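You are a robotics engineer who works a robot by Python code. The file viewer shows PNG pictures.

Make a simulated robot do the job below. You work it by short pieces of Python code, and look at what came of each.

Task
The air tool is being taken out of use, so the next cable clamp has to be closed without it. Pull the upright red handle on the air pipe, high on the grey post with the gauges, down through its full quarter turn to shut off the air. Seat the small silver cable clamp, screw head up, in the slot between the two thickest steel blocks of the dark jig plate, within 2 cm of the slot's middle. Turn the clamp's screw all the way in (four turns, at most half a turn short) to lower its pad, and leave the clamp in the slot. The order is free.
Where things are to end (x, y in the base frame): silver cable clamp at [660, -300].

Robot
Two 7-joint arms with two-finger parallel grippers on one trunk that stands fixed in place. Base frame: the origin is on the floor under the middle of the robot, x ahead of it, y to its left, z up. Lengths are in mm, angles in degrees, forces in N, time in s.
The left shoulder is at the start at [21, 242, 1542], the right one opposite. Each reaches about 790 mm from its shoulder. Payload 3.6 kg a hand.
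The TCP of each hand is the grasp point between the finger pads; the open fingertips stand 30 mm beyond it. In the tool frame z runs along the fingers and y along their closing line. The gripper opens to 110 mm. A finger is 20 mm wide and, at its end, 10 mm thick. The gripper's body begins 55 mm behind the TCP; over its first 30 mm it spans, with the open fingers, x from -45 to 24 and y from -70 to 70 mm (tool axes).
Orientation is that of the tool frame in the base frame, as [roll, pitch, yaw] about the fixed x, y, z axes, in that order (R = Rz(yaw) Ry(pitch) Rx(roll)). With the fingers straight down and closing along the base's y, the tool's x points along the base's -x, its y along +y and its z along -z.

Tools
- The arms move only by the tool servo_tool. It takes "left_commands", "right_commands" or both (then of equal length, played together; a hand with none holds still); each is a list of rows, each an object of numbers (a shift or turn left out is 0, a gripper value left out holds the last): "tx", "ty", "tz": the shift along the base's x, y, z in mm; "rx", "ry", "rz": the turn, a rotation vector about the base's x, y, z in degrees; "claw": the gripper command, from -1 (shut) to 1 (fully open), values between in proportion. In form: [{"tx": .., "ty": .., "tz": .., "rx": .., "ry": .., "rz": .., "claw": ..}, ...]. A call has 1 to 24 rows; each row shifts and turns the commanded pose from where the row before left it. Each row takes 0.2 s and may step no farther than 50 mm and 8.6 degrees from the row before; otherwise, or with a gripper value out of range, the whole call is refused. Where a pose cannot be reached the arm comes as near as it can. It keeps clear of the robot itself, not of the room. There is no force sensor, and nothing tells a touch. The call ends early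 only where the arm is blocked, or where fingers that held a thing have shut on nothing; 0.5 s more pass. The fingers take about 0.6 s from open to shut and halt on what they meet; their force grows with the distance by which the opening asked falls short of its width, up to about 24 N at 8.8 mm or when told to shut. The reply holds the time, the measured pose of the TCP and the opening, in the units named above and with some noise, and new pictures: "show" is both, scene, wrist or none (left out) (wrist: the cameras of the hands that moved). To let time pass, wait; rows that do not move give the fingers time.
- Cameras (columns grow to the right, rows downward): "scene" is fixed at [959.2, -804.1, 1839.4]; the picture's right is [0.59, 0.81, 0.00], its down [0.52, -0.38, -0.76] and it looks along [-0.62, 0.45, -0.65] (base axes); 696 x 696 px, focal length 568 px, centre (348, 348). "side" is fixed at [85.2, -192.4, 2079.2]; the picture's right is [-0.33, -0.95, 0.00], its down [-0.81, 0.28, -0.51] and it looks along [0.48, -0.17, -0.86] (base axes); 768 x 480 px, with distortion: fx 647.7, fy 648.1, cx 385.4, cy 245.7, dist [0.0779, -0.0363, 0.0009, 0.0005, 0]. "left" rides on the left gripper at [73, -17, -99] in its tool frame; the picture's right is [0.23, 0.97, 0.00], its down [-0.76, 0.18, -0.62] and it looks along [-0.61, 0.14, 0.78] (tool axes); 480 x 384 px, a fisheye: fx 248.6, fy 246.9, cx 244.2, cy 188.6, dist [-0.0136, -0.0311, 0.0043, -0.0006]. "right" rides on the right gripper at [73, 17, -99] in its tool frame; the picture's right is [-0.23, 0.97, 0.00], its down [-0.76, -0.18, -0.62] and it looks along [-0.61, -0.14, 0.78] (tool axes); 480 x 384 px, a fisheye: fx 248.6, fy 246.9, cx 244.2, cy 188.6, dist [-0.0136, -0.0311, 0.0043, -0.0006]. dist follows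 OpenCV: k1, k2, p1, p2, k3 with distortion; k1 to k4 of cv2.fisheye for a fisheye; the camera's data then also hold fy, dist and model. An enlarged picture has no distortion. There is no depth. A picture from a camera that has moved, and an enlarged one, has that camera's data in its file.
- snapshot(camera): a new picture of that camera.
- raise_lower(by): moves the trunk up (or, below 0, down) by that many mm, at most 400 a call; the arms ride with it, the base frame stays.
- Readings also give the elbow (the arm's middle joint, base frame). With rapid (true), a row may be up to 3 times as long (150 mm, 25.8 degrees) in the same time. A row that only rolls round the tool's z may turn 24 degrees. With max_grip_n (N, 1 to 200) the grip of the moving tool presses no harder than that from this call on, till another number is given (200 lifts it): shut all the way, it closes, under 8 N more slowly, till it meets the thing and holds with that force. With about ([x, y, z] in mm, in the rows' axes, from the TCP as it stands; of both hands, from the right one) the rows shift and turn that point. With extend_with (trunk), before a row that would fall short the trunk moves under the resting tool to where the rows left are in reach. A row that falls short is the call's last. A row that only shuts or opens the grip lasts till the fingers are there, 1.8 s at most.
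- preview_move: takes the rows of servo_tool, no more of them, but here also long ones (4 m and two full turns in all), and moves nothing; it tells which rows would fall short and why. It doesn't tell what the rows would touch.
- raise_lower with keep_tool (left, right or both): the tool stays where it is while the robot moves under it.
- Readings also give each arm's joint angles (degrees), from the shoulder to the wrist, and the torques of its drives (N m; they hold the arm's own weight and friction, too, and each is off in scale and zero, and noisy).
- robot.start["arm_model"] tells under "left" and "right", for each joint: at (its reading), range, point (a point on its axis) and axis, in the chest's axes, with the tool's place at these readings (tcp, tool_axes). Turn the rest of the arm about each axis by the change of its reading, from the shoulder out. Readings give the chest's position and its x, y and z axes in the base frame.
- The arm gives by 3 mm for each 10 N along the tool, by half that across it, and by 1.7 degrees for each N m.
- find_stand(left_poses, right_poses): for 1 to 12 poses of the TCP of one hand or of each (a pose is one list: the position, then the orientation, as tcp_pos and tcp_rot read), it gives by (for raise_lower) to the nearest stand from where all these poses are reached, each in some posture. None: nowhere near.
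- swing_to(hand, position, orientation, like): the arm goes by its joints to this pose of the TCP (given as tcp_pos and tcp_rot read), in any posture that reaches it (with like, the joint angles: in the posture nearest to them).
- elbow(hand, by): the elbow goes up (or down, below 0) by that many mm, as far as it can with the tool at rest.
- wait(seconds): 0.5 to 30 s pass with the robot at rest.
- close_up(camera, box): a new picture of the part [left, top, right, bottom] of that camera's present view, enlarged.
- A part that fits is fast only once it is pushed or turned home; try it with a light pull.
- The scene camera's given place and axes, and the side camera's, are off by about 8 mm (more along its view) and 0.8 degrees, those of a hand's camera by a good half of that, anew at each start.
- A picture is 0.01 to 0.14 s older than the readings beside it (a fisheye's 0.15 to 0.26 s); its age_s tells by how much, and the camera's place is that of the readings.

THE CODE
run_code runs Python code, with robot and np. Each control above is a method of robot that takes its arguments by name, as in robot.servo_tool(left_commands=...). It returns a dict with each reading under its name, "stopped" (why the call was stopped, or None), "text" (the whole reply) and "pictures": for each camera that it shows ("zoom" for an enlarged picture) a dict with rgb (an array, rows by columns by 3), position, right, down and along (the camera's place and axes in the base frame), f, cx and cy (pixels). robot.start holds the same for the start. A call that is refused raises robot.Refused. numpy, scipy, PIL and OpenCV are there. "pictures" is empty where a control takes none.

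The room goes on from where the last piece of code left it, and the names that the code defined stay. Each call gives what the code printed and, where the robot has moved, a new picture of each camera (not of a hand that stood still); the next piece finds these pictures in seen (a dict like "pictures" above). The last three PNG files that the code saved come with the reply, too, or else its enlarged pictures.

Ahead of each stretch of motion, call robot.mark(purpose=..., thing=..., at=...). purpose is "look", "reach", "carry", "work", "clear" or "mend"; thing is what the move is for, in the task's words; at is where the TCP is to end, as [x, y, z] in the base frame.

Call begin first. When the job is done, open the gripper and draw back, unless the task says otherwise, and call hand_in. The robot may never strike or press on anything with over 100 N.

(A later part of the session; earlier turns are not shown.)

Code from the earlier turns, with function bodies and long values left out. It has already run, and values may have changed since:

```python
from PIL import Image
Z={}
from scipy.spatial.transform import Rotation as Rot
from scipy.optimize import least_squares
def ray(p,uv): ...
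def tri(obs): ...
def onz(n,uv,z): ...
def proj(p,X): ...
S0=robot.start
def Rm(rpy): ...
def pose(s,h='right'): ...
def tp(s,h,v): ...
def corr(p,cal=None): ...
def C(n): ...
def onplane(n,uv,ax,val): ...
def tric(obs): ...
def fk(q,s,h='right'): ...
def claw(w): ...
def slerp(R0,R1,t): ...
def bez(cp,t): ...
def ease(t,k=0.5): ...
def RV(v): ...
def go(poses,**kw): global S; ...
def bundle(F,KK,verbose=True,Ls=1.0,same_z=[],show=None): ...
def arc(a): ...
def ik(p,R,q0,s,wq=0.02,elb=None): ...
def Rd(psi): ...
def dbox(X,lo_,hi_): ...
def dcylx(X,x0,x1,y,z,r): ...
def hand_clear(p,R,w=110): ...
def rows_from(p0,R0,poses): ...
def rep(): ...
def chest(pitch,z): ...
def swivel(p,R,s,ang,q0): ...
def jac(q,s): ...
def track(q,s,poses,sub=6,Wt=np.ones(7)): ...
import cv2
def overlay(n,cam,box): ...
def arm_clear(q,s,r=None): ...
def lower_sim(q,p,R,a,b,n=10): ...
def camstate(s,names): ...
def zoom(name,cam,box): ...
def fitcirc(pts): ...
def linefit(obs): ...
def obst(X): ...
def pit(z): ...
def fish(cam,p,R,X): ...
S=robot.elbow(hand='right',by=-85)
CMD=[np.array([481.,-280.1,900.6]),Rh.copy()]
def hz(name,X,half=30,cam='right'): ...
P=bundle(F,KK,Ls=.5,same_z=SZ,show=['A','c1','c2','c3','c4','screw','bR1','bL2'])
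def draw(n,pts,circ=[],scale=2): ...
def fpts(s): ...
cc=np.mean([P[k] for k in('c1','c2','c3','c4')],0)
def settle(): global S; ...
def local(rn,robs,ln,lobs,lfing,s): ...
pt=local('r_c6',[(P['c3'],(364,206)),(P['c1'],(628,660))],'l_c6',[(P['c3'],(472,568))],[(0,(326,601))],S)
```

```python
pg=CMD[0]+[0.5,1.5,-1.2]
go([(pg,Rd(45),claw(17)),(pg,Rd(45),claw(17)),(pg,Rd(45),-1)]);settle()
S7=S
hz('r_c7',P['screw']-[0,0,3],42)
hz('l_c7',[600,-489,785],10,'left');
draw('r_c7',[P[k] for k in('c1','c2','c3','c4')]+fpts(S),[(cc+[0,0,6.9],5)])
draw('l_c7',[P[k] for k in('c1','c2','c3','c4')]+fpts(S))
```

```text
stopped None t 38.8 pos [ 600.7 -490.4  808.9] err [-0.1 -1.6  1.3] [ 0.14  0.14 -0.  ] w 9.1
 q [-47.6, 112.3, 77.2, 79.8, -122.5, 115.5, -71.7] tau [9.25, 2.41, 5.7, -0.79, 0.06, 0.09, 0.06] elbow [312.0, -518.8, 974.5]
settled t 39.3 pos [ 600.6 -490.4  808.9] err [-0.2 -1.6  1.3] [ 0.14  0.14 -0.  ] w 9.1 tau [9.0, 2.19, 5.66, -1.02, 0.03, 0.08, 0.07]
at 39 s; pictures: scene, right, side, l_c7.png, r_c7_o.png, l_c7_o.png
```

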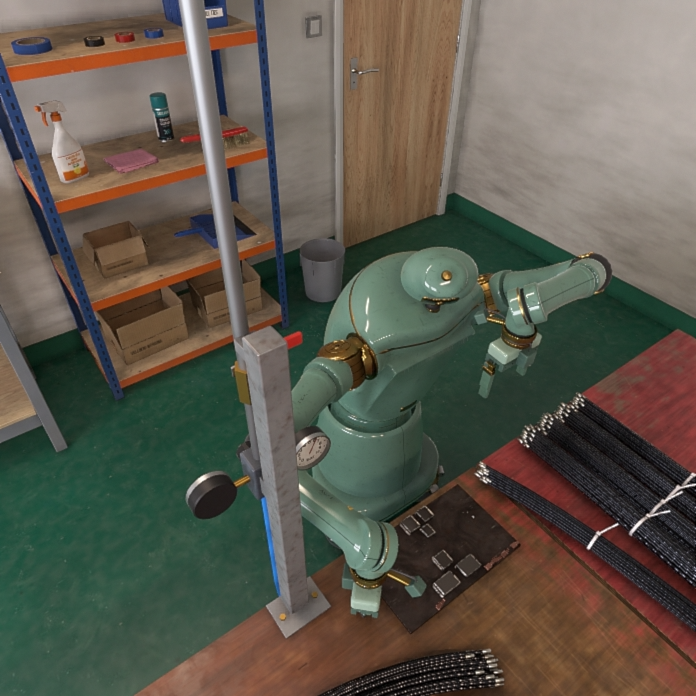

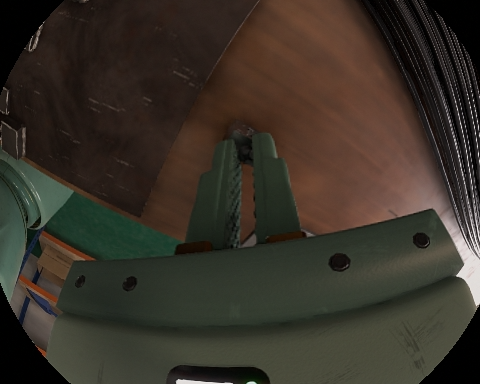

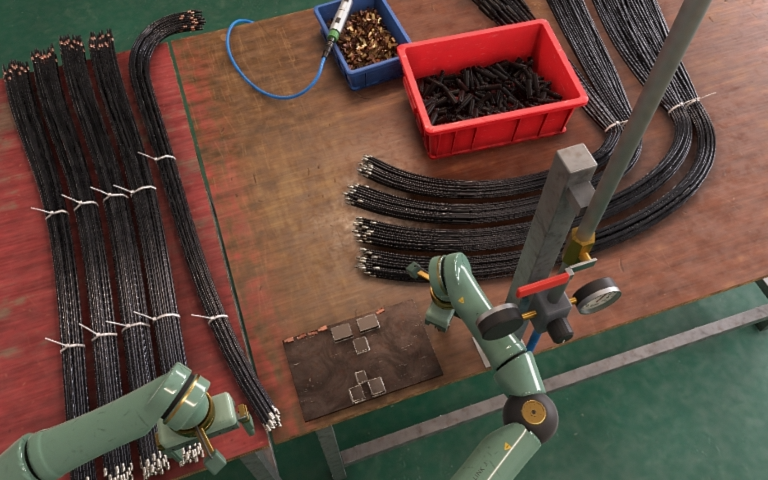

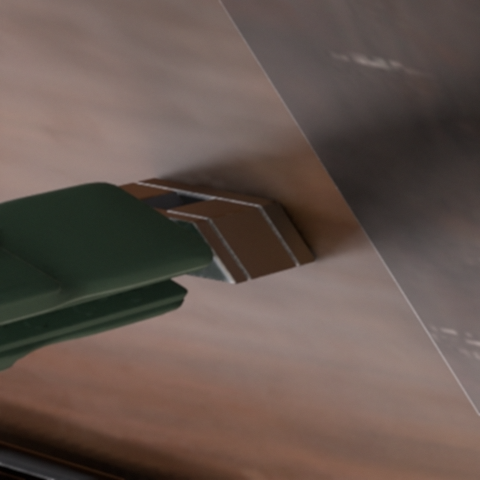

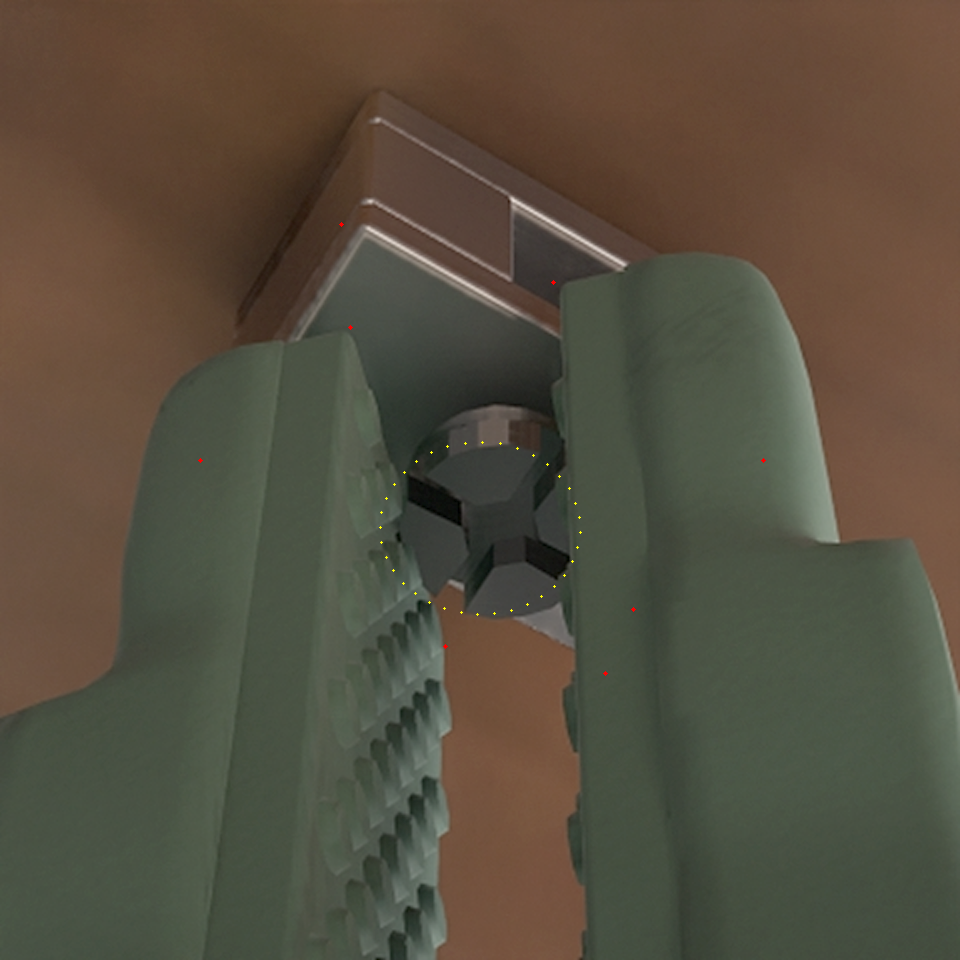

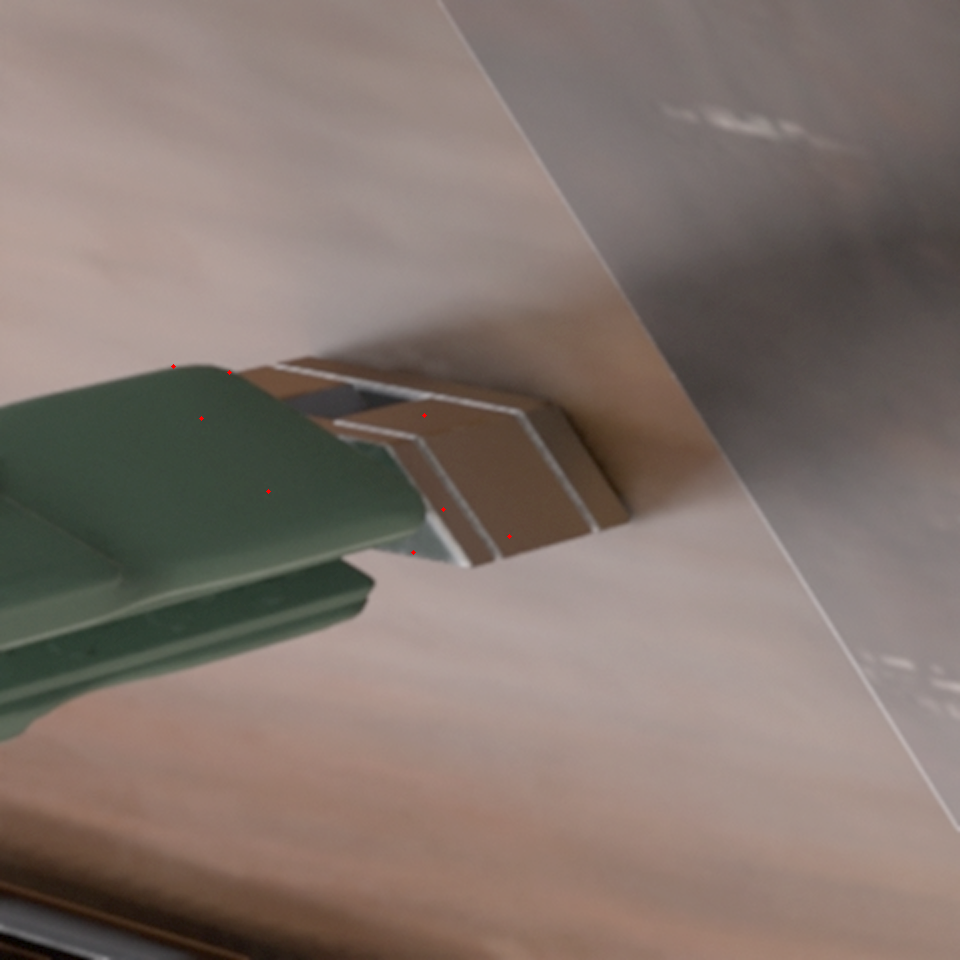

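```python
slot=np.mean([P[k] for k in('bR1','bR2','bL1','bL2')],0);print(slot,[P[k] for k in('bR1','bR2','bL1','bL2')])
from scipy.interpolate import PchipInterpolator as PC
def carry(rot0):
    kn=np.array([0,.12,.25,.6,1.]);pts=np.array([CMD[0],CMD[0]+[0.5,1.5,10],[608,-468,825],[644,-378,836],[slot[0],slot[1],836]])
    f=PC(kn,pts);N=22;out=[]
    for t in np.arange(1,N+1)/N:
        tt=t if t<.6 else .6+.4*np.sin((t-.6)/.4*np.pi/2)*.5+.4*.5*(t-.6)/.4
        out.append((f(min(1,tt)),Rd(45+90*ease(np.clip((t-rot0)/(1-rot0),0,1),.35))))
    return out
for r0 in (.15,.3,.42):
    ps=carry(r0);o=track(S['right_joint angles'],S,ps,sub=3)
    print(r0,[arm_clear(q,S)['gauge'] for q in o],o[-1],max(abs(r.get('rz',0)) for r in rows_from(CMD[0],CMD[1],ps)))
ps=carry(.42);print(np.array([p for p,_ in ps]))
print(robot.preview_move(right_commands=rows_from(CMD[0],CMD[1],ps[1::2])+[{'tz':-20}]+[{'rz':-30}]*10)['text'])
```

```text
[ 654.92 -305.4   780.16] [array([ 641.37, -315.02,  780.26]), array([ 670.03, -314.72,  780.71]), array([ 639.19, -295.9 ,  779.8 ]), array([ 669.08, -295.94,  779.88])]
0.15 [34, 31, 29, 26, 23, 21, 18, 15, 13, 12, 12, 13, 14, 15, 16, 18, 19, 20, 21, 21, 21, 22] [ -45.12  134.41   75.35   81.5  -112.95  111.5  -136.94] 5.652021354896021
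0.3 [34, 31, 29, 27, 24, 22, 19, 17, 15, 14, 14, 14, 15, 16, 17, 19, 19, 20, 21, 21, 21, 21] [ -45.02  134.43   75.19   81.5  -112.81  111.4  -136.91] 6.8605007743142234
0.42 [34, 31, 29, 27, 24, 22, 20, 18, 16, 15, 15, 16, 17, 18, 19, 20, 20, 21, 21, 21, 21, 21] [ -44.95  134.44   75.09   81.5  -112.71  111.32 -136.88] 8.278726516329563
[[ 600.88 -488.56  811.78]
 [ 601.1  -487.9   815.5 ]
 [ 601.57 -486.5   818.69]
 [ 603.53 -480.76  821.53]
 [ 606.47 -472.29  823.97]
 [ 609.67 -463.61  825.97]
 [ 613.99 -453.38  827.96]
 [ 619.22 -441.65  829.92]
 [ 624.92 -428.99  831.76]
 [ 630.65 -415.94  833.38]
 [ 635.97 -403.05  834.68]
 [ 640.42 -390.88  835.59]
 [ 643.57 -379.98  835.99]
 [ 646.   -368.17  836.  ]
 [ 648.32 -356.47  836.  ]
 [ 650.34 -345.66  836.  ]
 [ 651.99 -335.91  836.  ]
 [ 653.24 -327.36  836.  ]
 [ 654.1  -320.05  836.  ]
 [ 654.61 -313.99  836.  ]
 [ 654.86 -309.13  836.  ]
 [ 654.92 -305.4   836.  ]]
every row is in reach
at 39 s; pictures: scene, side
```

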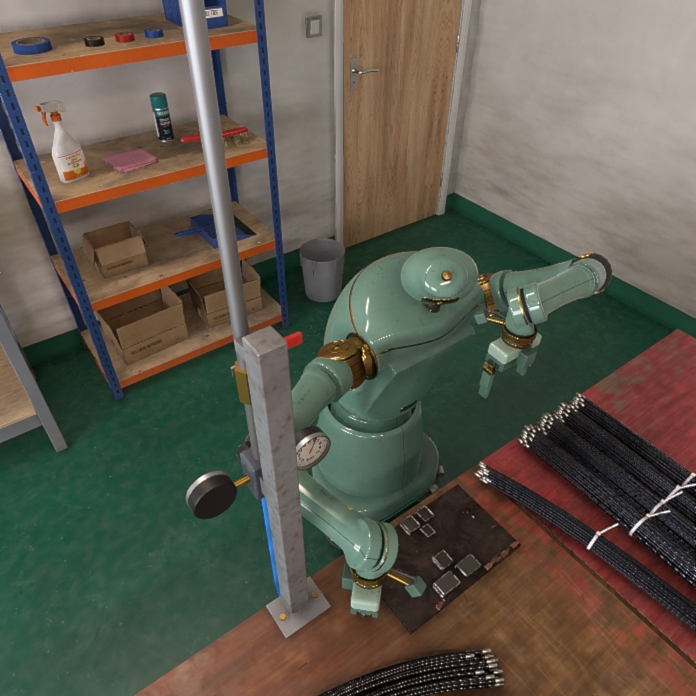

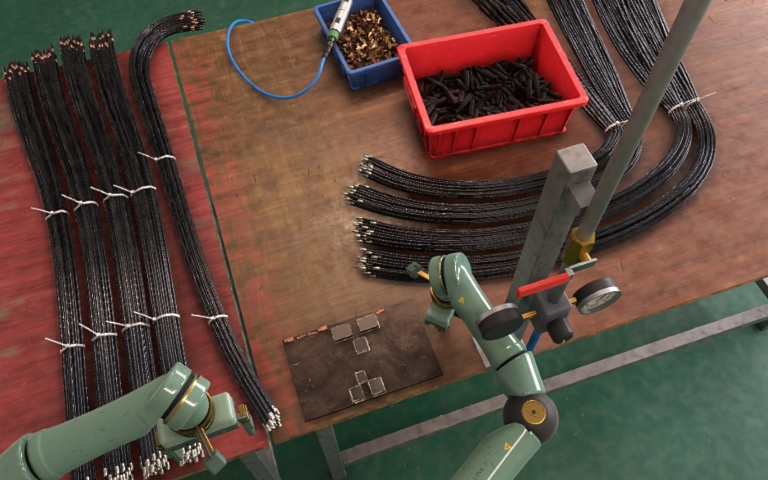

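```python
robot.mark(purpose='carry',thing='silver cable clamp',at=[float(slot[0]),float(slot[1]),816])
go([([600.9,-488.6,811.5],Rd(45)),([602,-487,817],Rd(45)),([607,-480,821.5],Rd(45)),([615,-468,823],Rd(45))]);settle()
print(arm_clear(S['right_joint angles'],S))
hz('r_c8',tp(S,'right',(0,0,30)),42)
def carry2(xm,N=14):
    f=PC([0,.3,.5,.8,1],np.array([CMD[0],[xm,-412,823.5],[(xm+slot[0])/2,-372,833.5],[slot[0],-321,835],[slot[0],slot[1],835]]))
    return [(f(t),Rd(45+90*ease(t,.6))) for t in np.arange(1,N+1)/N]
for xm in (625,640,655):
    ps=carry2(xm);o=track(S['right_joint angles'],S,ps,sub=3)
    print(xm,[arm_clear(q,S)['gauge'] for q in o],o[-1],max(abs(r.get('rz',0)) for r in rows_from(CMD[0],CMD[1],ps)))
```

```text
stopped None t 40.5 pos [ 615.1 -469.7  824.8] err [ 0.1 -1.7  1.8] [ 0.14  0.28 -0.1 ] w 9.1
 q [-45.8, 116.2, 76.6, 78.2, -121.9, 117.1, -70.4] tau [10.69, 2.41, 7.02, -1.05, 0.1, -0.13, 0.07] elbow [327.3, -510.8, 986.4]
settled t 41.0 pos [ 615.  -469.8  824.8] err [ 0.  -1.8  1.8] [ 0.14  0.28 -0.  ] w 9.1 tau [10.64, 2.64, 6.94, -1.26, 0.04, -0.05, 0.11]
{'post': 28, 'pipe': 24, 'handle': 248, 'gauge': 21, 'reg': 39}
625 [21, 20, 19, 19, 17, 16, 15, 16, 17, 19, 20, 20, 21, 21] [ -44.7   134.5    74.53   81.58 -112.23  110.81 -136.62] 8.317784256559793
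640 [21, 19, 19, 19, 18, 17, 16, 17, 18, 19, 20, 20, 21, 21] [ -44.71  134.49   74.55   81.58 -112.25  110.83 -136.63] 8.317784256559793
655 [20, 19, 19, 20, 20, 18, 17, 18, 18, 19, 20, 20, 21, 21] [ -44.73  134.49   74.58   81.58 -112.27  110.85 -136.64] 8.317784256559793
at 41 s; pictures: scene, right, side, r_c8.png
```

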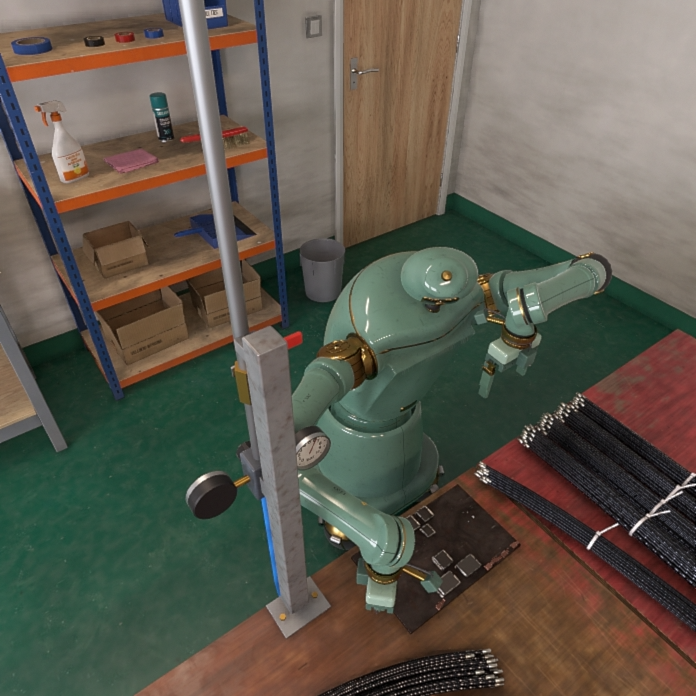

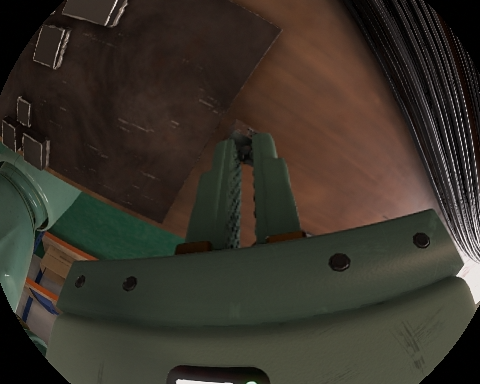

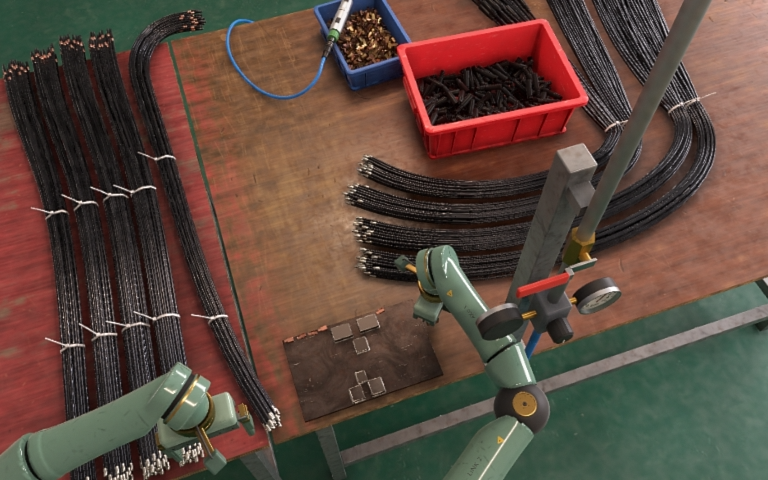

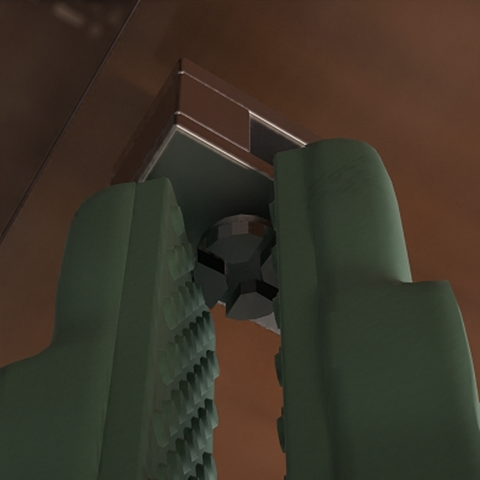

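```python
f=PC([0,.3,.48,.8,1],np.array([CMD[0],[642,-412,825],[650,-375,834.5],[slot[0],-321,835],[slot[0],slot[1],835]]))
ps=[(f(t),Rd(45+90*ease(t,.6))) for t in np.arange(1,15)/14]
go(ps);settle();print(arm_clear(S['right_joint angles'],S));S9=S
hz('r_c9',tp(S,'right',(0,0,42)),62)
hz('l_c9',[slot[0],slot[1],790],16,'left')
def fz(name,cam,X,half):
    if cam=='scene': u=proj(corr({**S0['pictures'][cam],'cam':cam}),X);return zoom(name,cam,[u[0]-half,u[1]-half,u[0]+half,u[1]+half])
    u=proj(corr({**S0['pictures'][cam],'cam':cam}),X);return zoom(name,cam,[u[0]-1.6*half,u[1]-half,u[0]+1.6*half,u[1]+half])
fz('sc_c9','scene',[slot[0],slot[1],790],25)
BL=[P[k] for k in('bR1','bR2','bR3','bR4','bL1','bL2','bL3','bL4','s1','s2')]
draw('r_c9',BL+fpts(S));draw('l_c9',BL+fpts(S))
```

```text
stopped None t 44.2 pos [ 654.5 -305.4  836.3] err [-0.42 -0.    1.3 ] [-0.14  0.14 -0.2 ] w 9.1
 q [-44.6, 134.5, 74.5, 81.8, -112.4, 111.1, -136.4] tau [12.92, 2.06, 6.8, -1.96, 0.07, 0.0, 0.11] elbow [400.9, -443.8, 1014.9]
settled t 44.7 pos [ 654.6 -305.6  836.2] err [-0.32 -0.2   1.2 ] [-0.07  0.07 -0.3 ] w 9.1 tau [12.91, 1.45, 6.76, -1.87, 0.04, -0.02, 0.1]
{'post': 98, 'pipe': 88, 'handle': 227, 'gauge': 20, 'reg': 80}
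at 45 s; pictures: scene, right, side, sc_c9.png, r_c9_o.png, l_c9_o.png
```

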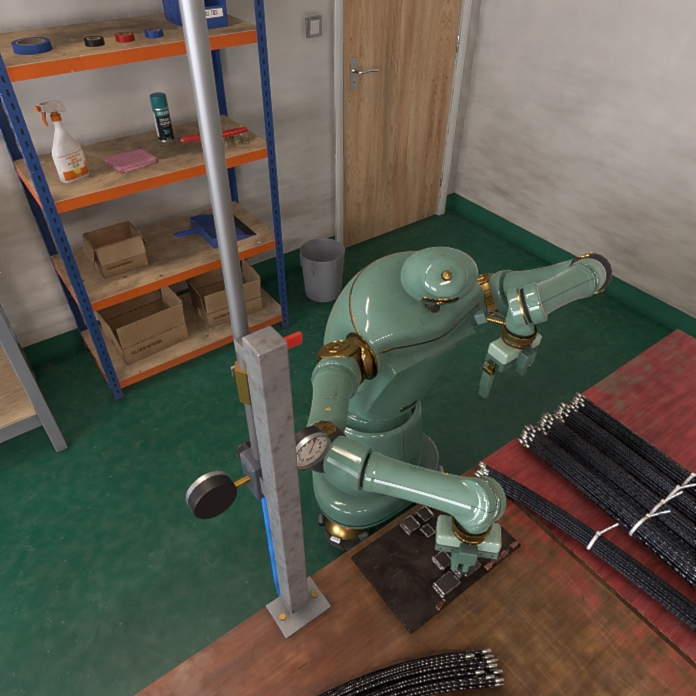

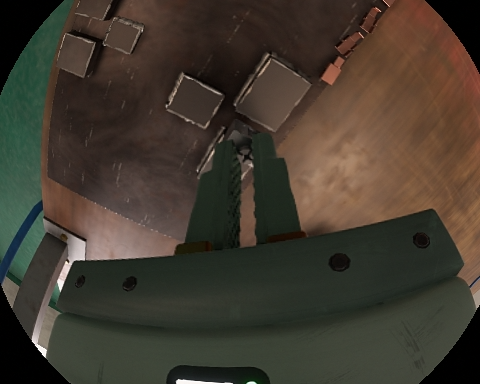

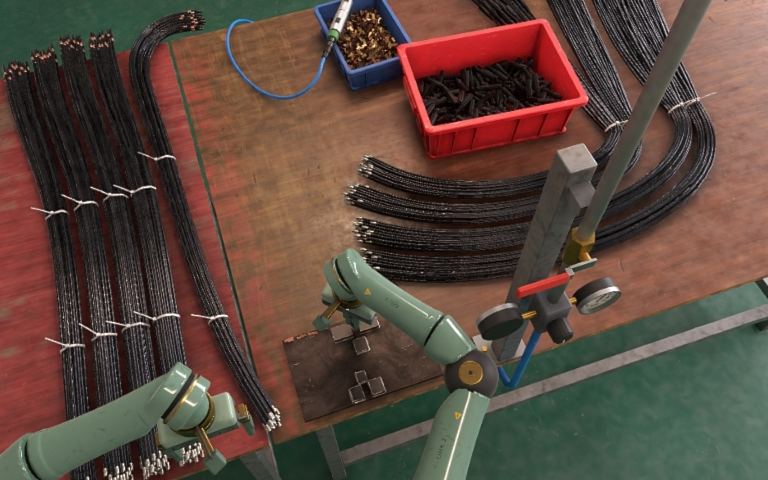

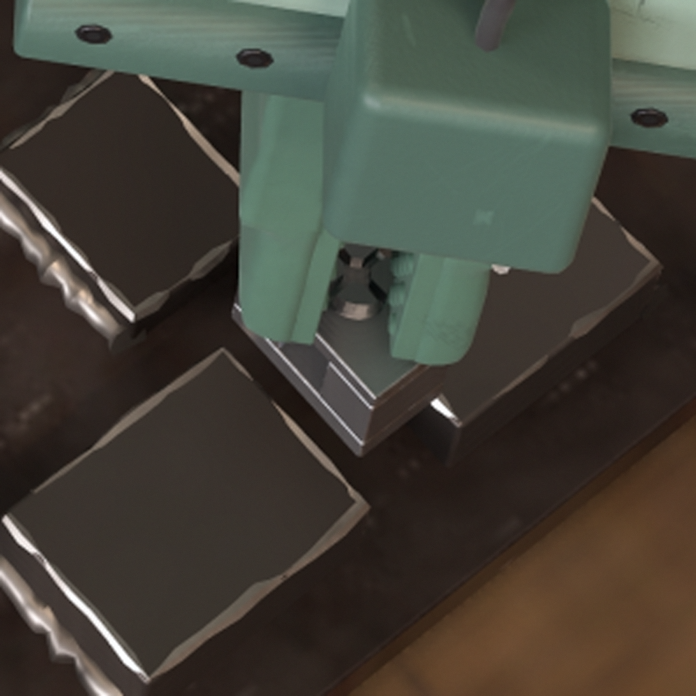

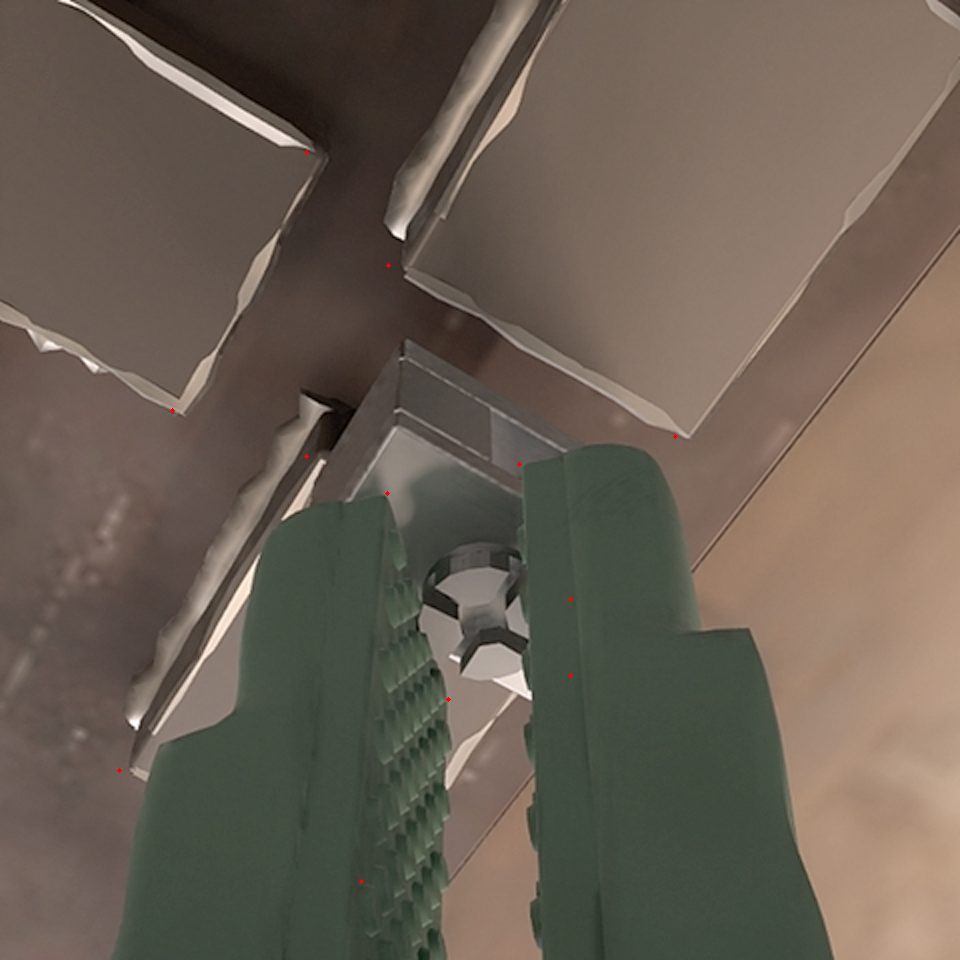

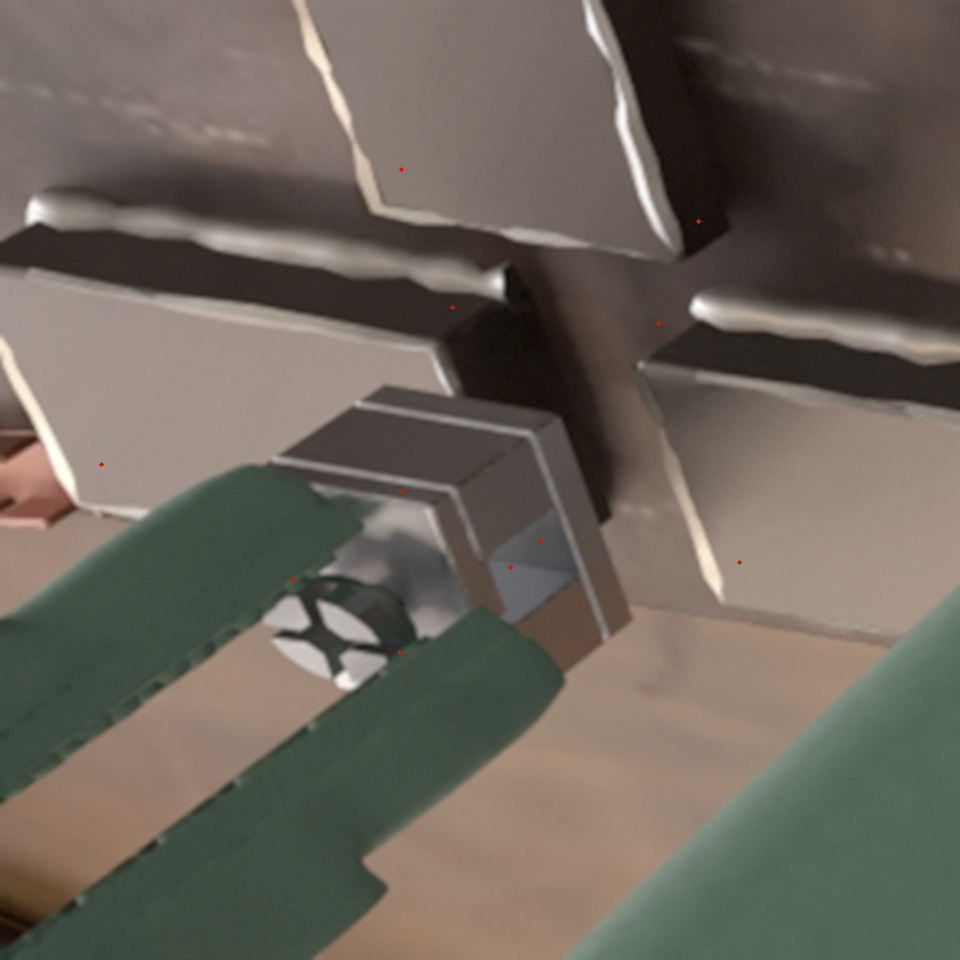

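```python
def h2(uv): return np.array(uv,float)/2-.5
LB={'bR1':(437,346),'bL1':(639,364),'bL2':(724,603),'s1':(373,212),'s2':(681,259),'bR3':(76,505)}
RB={'bL1':(404,275),'bL2':(690,437),'s1':(183,414),'s2':(319,153),'bR1':(325,459),'bR4':(130,772)}
SB={'bR1':(223,347),'bR2':(369,505),'bL2':(459,426),'bL3':(662,266),'s1':(135,320)}
def refine(n,obs):
    p=C(n)
    def mk(x):
        R=np.stack([p['right'],p['down'],p['along']],1);q=dict(p);q['right'],q['down'],q['along']=(RV(x[:3])@R).T;q['position']=p['position']+x[3:];return q
    so=least_squares(lambda x:np.r_[np.concatenate([proj(mk(x),P[k])-uv for k,uv in obs.items()])/1.5,x[:3]/(.1 if p['cam']=='right' else .3),x[3:]/2],np.zeros(6))
    print(n,so.x,np.abs(so.fun).max());return mk(so.x)
cl_=refine('l_c9',{k:h2(v) for k,v in LB.items()});cr_=refine('r_c9',{k:h2(v) for k,v in RB.items()});cs_=refine('sc_c9',SB)
def corner(x,a,b,c): return x[:3]+RV(x[3:6])@[a*12.65,b*7.65,c*x[6]]
ob=[(cl_,(-1,-1,0),h2((385,385))),(cl_,(-1,1,0),h2((558,413))),(cl_,(1,1,0),h2((632,617))),(cl_,(-1,1,1),h2((430,504))),
(cs_,(-1,-1,0),(233,317)),(cs_,(1,-1,0),(360,457)),(cs_,(1,-1,1),(374,397)),(cr_,(-1,1,0),h2((407,339))),(cr_,(-1,1,1),h2((398,426)))]
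so=least_squares(lambda x:np.concatenate([proj(c,corner(x,*k))-uv for c,k,uv in ob]),np.r_[slot[:2],787,0,0,0,16.7]);print(so.x,so.fun,slot)
```

```text
l_c9 [ 0.3   0.15 -0.16 -0.68 -1.26 -1.95] 2.286545324966179
r_c9 [-0.01 -0.   -0.01 -1.22 -0.46 -0.3 ] 2.0178701028945625
sc_c9 [ 0.05 -0.09  0.19 -0.14 -0.07  0.03] 0.7049316007629992
[ 653.74 -306.43  787.45   -0.31   -0.48   -0.58   16.65] [ 1.16 -0.56  0.96  0.27 -0.63  0.56  0.79  0.12  0.38 -0.59 -0.98  0.06  1.47  0.23 -1.34  1.5  -1.36  0.63] [ 654.92 -305.4   780.16]
at 45 s; pictures: none, as the robot has not moved
```

```python
X9=so.x.copy()
go([(CMD[0]+[1.2,.8,-2.5],Rd(135.3)),(CMD[0]+[1.8,1.2,-5],Rd(135.5))]);settle()
def hzl(name): return hz(name,[slot[0],slot[1],790],16,'left')
def drawp(n,p,pts,scale=2):
    im=cv2.resize(Z[n]['rgb'],None,fx=scale,fy=scale,interpolation=cv2.INTER_CUBIC);im=(255*(im/255.)**0.7).astype(np.uint8)
    for X in pts: cv2.circle(im,tuple(int(round(v)) for v in (proj(p,X)+.5)*scale),2,(255,0,0),-1)
    Image.fromarray(im).save(n+'_o.png')
hzl('l_c10');fz('sc_c10','scene',[slot[0],slot[1],790],25)
x=X9.copy();x[:3]+=[1.8,1.2,-5];x[5]+=.5
CO=[(a,b,c) for a in(-1,1) for b in(-1,1) for c in(0,1)]
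drawp('l_c10',cl_,[corner(x,*k) for k in CO]+BL);drawp('sc_c10',cs_,[corner(x,*k) for k in CO]+BL,1)
```

```text
stopped None t 45.6 pos [ 656.2 -303.9  830.2] err [-0.52  0.3   0.2 ] [-0.14  0.14 -0.4 ] w 9.1
 q [-45.3, 134.8, 74.4, 81.5, -112.2, 110.2, -136.4] tau [13.17, 1.17, 7.04, -1.84, 0.1, 0.0, 0.06] elbow [400.8, -442.8, 1009.9]
settled t 46.1 pos [ 656.  -303.9  829.2] err [-0.72  0.3  -0.8 ] [-0.14  0.14 -0.4 ] w 9.1 tau [13.1, 1.51, 6.92, -1.66, 0.04, 0.0, 0.05]
at 46 s; pictures: scene, right, side, sc_c10.png, l_c10_o.png, sc_c10_o.png
```

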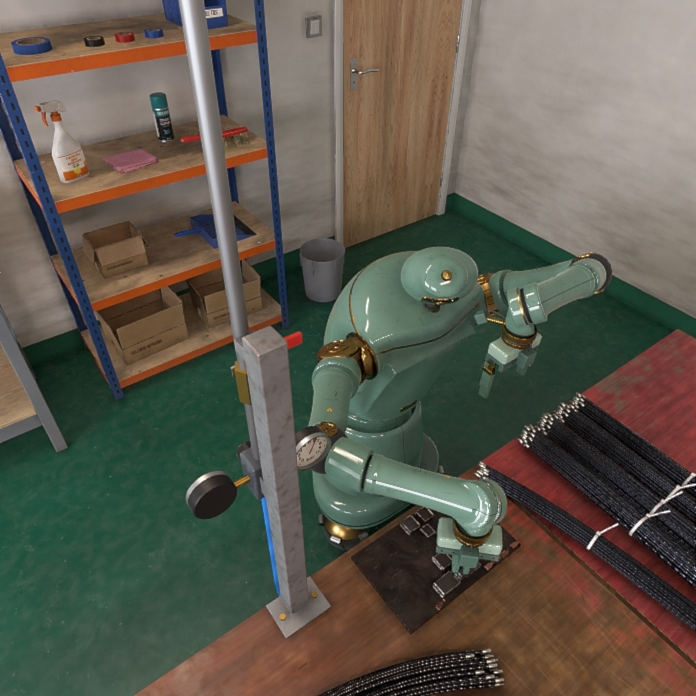

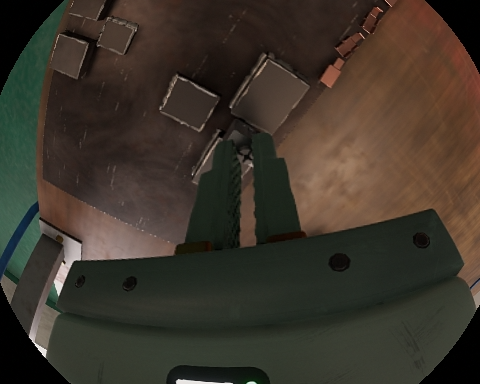

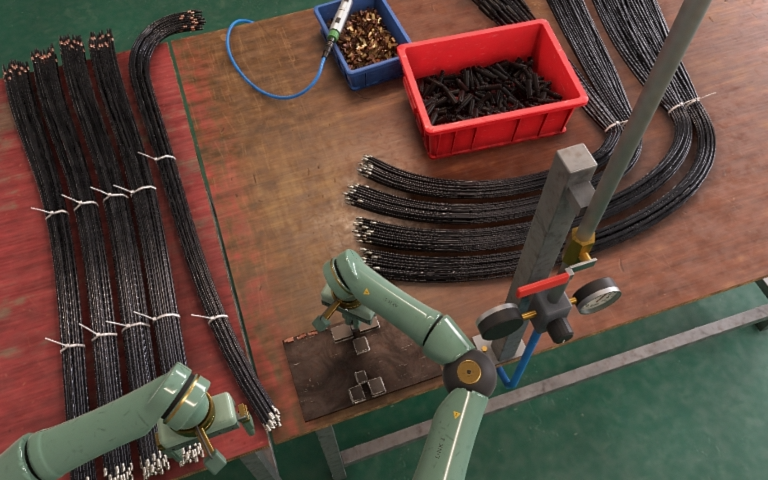

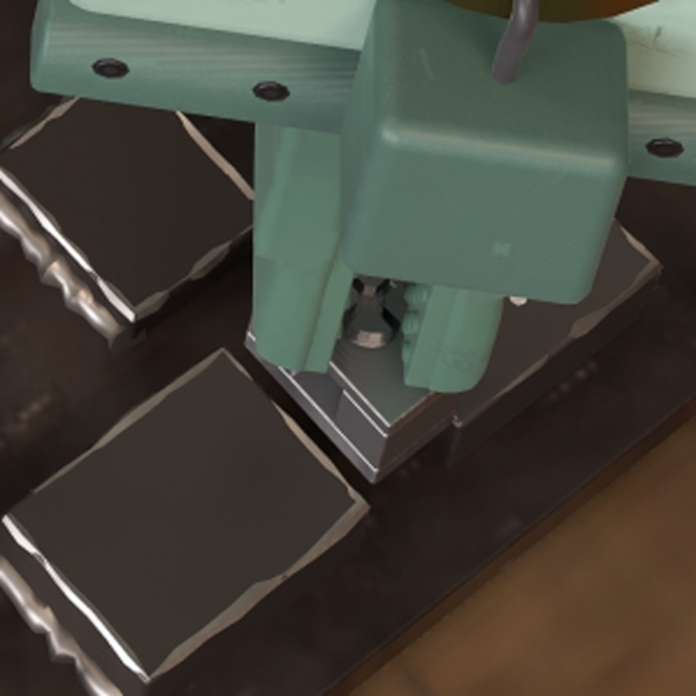

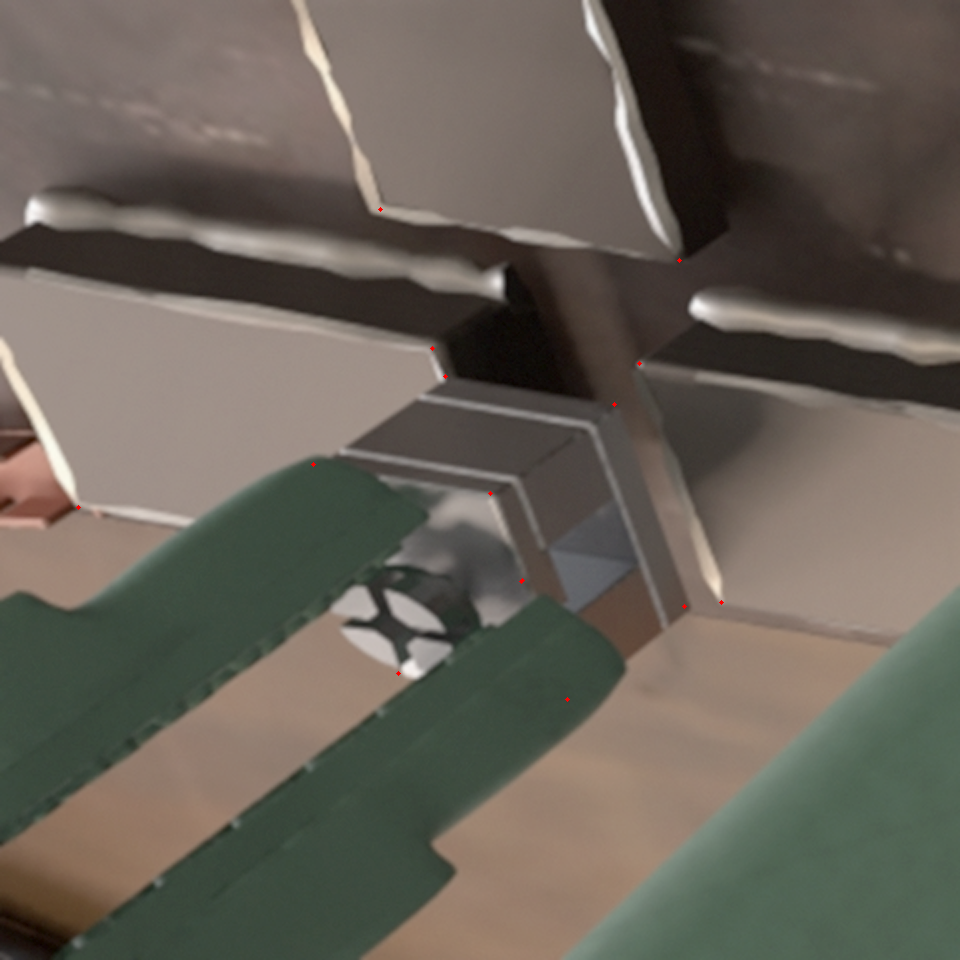

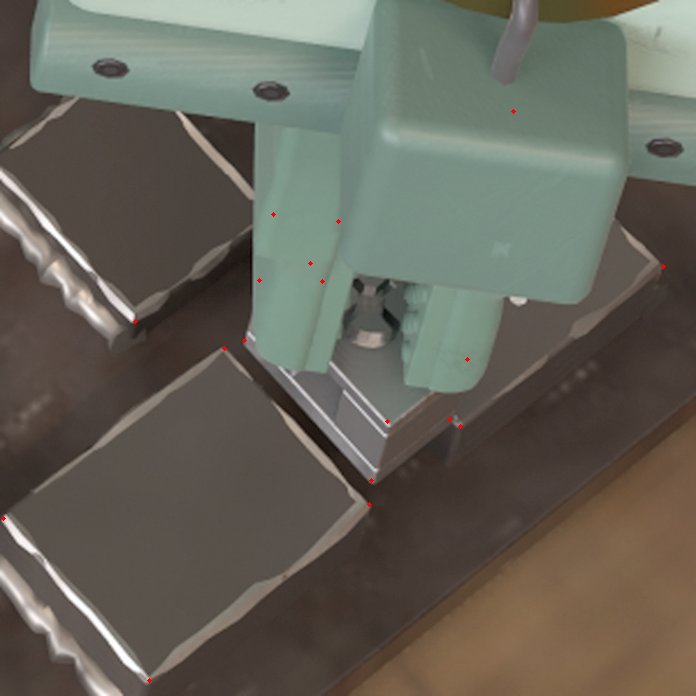

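```python
p_=CMD[0].copy();R_=CMD[1]
go([(p_+[0,-.1,-dz],R_) for dz in (3,7,11,13.8,15.2)]);settle()
hzl('l_c11');fz('sc_c11','scene',[slot[0],slot[1],790],25);hz('r_c11',tp(S,'right',(0,0,30)),42)
x=X9.copy();x[:3]+=[1.8,1.1,-19.85];x[5]+=.5;X11=x.copy()
drawp('l_c11',cl_,[corner(x,*k) for k in CO]+BL);drawp('sc_c11',cs_,[corner(x,*k) for k in CO]+BL,1);print(S['text'])
```

```text
stopped None t 47.3 pos [ 657.3 -304.3  816.2] err [ 0.58 -0.    1.4 ] [-0.14  0.14 -0.4 ] w 9.1
 q [-48.2, 134.5, 76.3, 81.7, -113.8, 109.5, -135.7] tau [12.05, 1.98, 5.72, -1.56, -0.02, -0.1, -0.03] elbow [404.0, -447.2, 1006.1]
settled t 47.8 pos [ 657.4 -304.3  816.2] err [ 0.68 -0.    1.4 ] [-0.14  0.14 -0.4 ] w 9.1 tau [12.09, 1.49, 5.95, -1.5, -0.03, -0.19, 0.09]
clock: 47.8
left_tcp_pos: [452.3, -6.1, 997.0]
left_tcp_rot: [-179.7, -2.5, -179.8]
left_grip_width: 110.1
left_joint angles: [152.7, 11.6, -86.1, 94.0, -91.3, 120.8, -134.5]
left_joint torques: [11.72, 2.12, 6.0, -2.97, 0.08, -0.04, -0.01]
left_elbow: [419.5, 276.0, 1129.7]
right_tcp_pos: [657.4, -304.3, 816.2]
right_tcp_rot: [-179.8, 0.0, 135.1]
right_grip_width: 9.1
right_joint angles: [-48.2, 134.5, 76.2, 81.7, -113.8, 109.5, -135.7]
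right_joint torques: [12.09, 1.49, 5.95, -1.5, -0.03, -0.19, 0.09]
right_elbow: [404.0, -447.2, 1006.1]
trunk travel left (down, up): [-62.0, 701.0]
chest position: [153.9, -0.3, 949.0]
chest axes: [[0.9032, 0.0, -0.4293], [0.0001, 1.0, 0.0], [0.4293, -0.0001, 0.9032]]
at 48 s; pictures: scene, right, side, r_c11.png, l_c11_o.png, sc_c11_o.png
```

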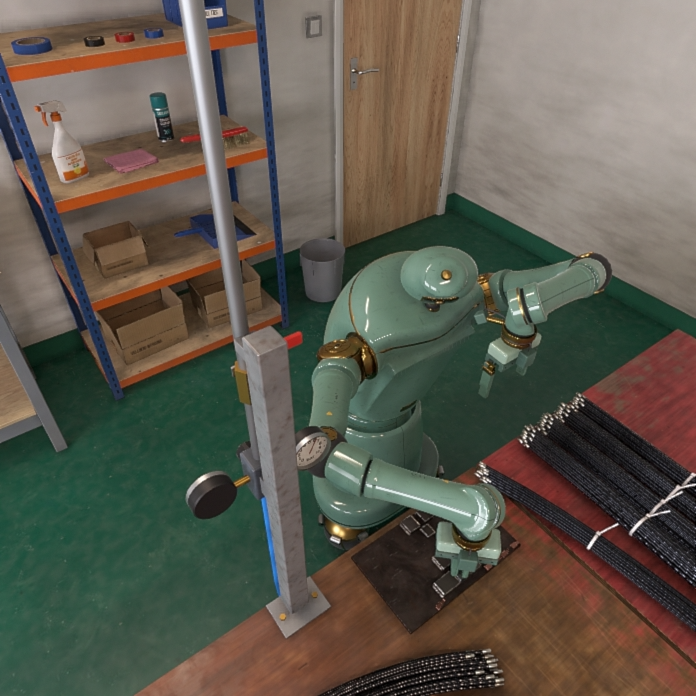

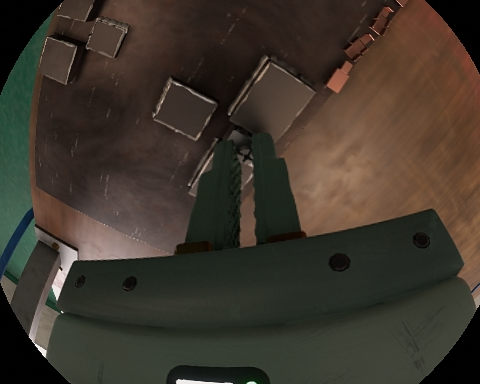

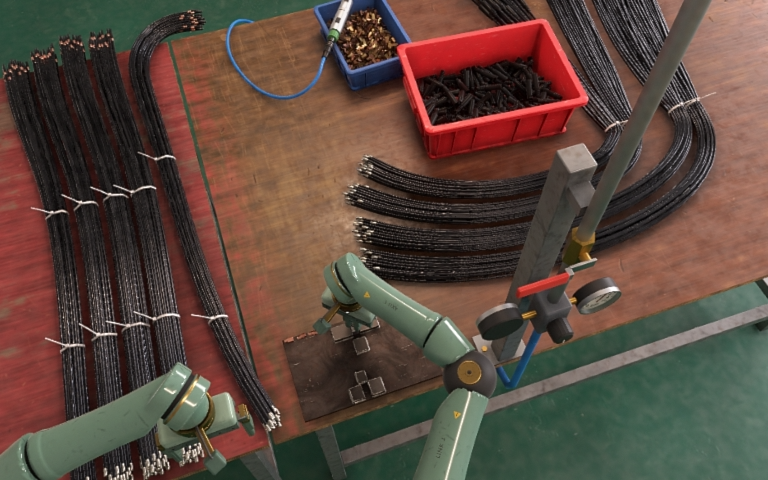

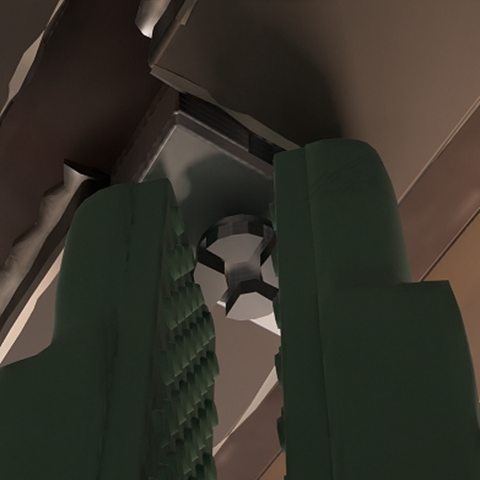

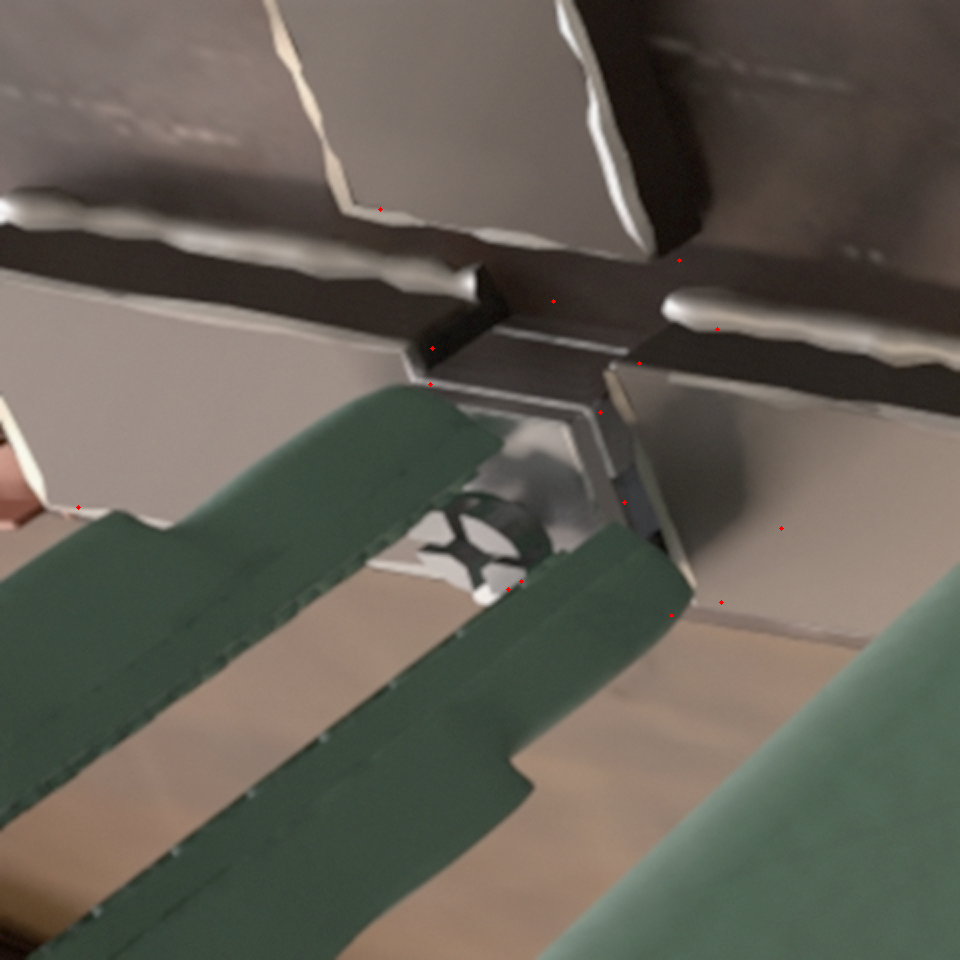

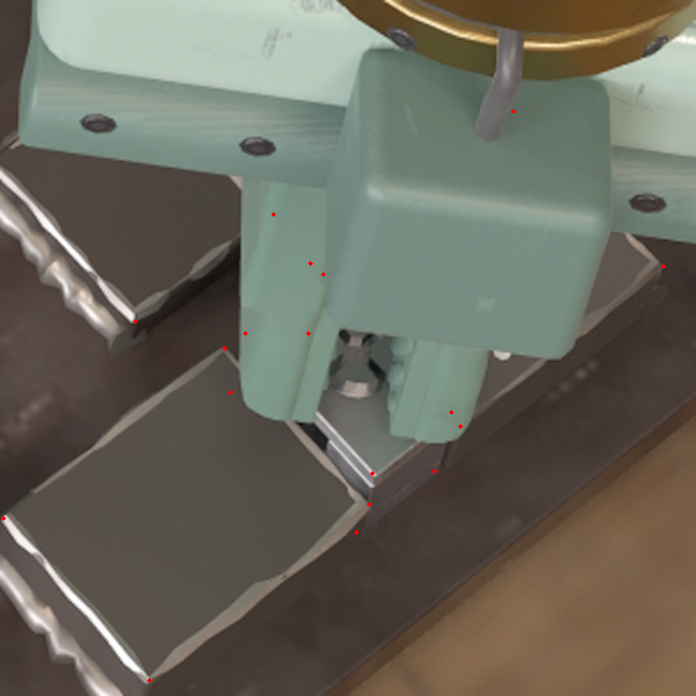

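```python
LBOX=[int(round(v)) for v in np.r_[fish('left',*pose(S9,'left'),[slot[0],slot[1],790])-16,fish('left',*pose(S9,'left'),[slot[0],slot[1],790])+16]];print(LBOX)
def hzl(name): return zoom(name,'left',LBOX)
PSI=135.5
def roll(steps,cl=None):
    global PSI
    ps=[]
    for d in steps: PSI+=d;ps.append((CMD[0].copy(),Rd(PSI),cl))
    return ps
def look(tag):
    hzl('l_'+tag);hz('r_'+tag,tp(S,'right',(0,0,30)),42)
    drawp('l_'+tag,cl_,[]);drawp('r_'+tag,C('r_'+tag),[])
    im=np.hstack([np.array(Image.open(a+tag+'_o.png'))[130:830,150:850] for a in('l_','r_')])
    import os
    for a in('l_','r_'):
        os.remove(a+tag+'_o.png');os.remove(a+tag+'.png')
    Image.fromarray(im).save('v_'+tag+'.png')
robot.mark(purpose='work',thing="clamp's screw",at=CMD[0].tolist())
go(roll([-6,-12,-18,-18,-18,-12,-6]));settle();print(arm_clear(S['right_joint angles'],S));look('t1')
```

```text
[44, 162, 76, 194]
stopped None t 49.5 pos [ 657.2 -304.1  816. ] err [0.48 0.2  1.2 ] [0.07 0.07 0.1 ] w 9.1
 q [-51.1, 133.8, 81.4, 82.0, -118.0, 112.9, -47.3] tau [11.11, 1.9, 5.64, -0.4, 0.35, 0.12, 0.13] elbow [403.9, -447.7, 990.9]
settled t 50.0 pos [ 657.1 -304.1  816. ] err [0.38 0.2  1.2 ] [0.07 0.07 0.1 ] w 9.1 tau [11.21, 1.74, 5.61, -0.8, 0.44, 0.05, 0.07]
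{'post': 95, 'pipe': 90, 'handle': 250, 'gauge': 39, 'reg': 89}
at 50 s; pictures: scene, right, side, v_t1.png
```

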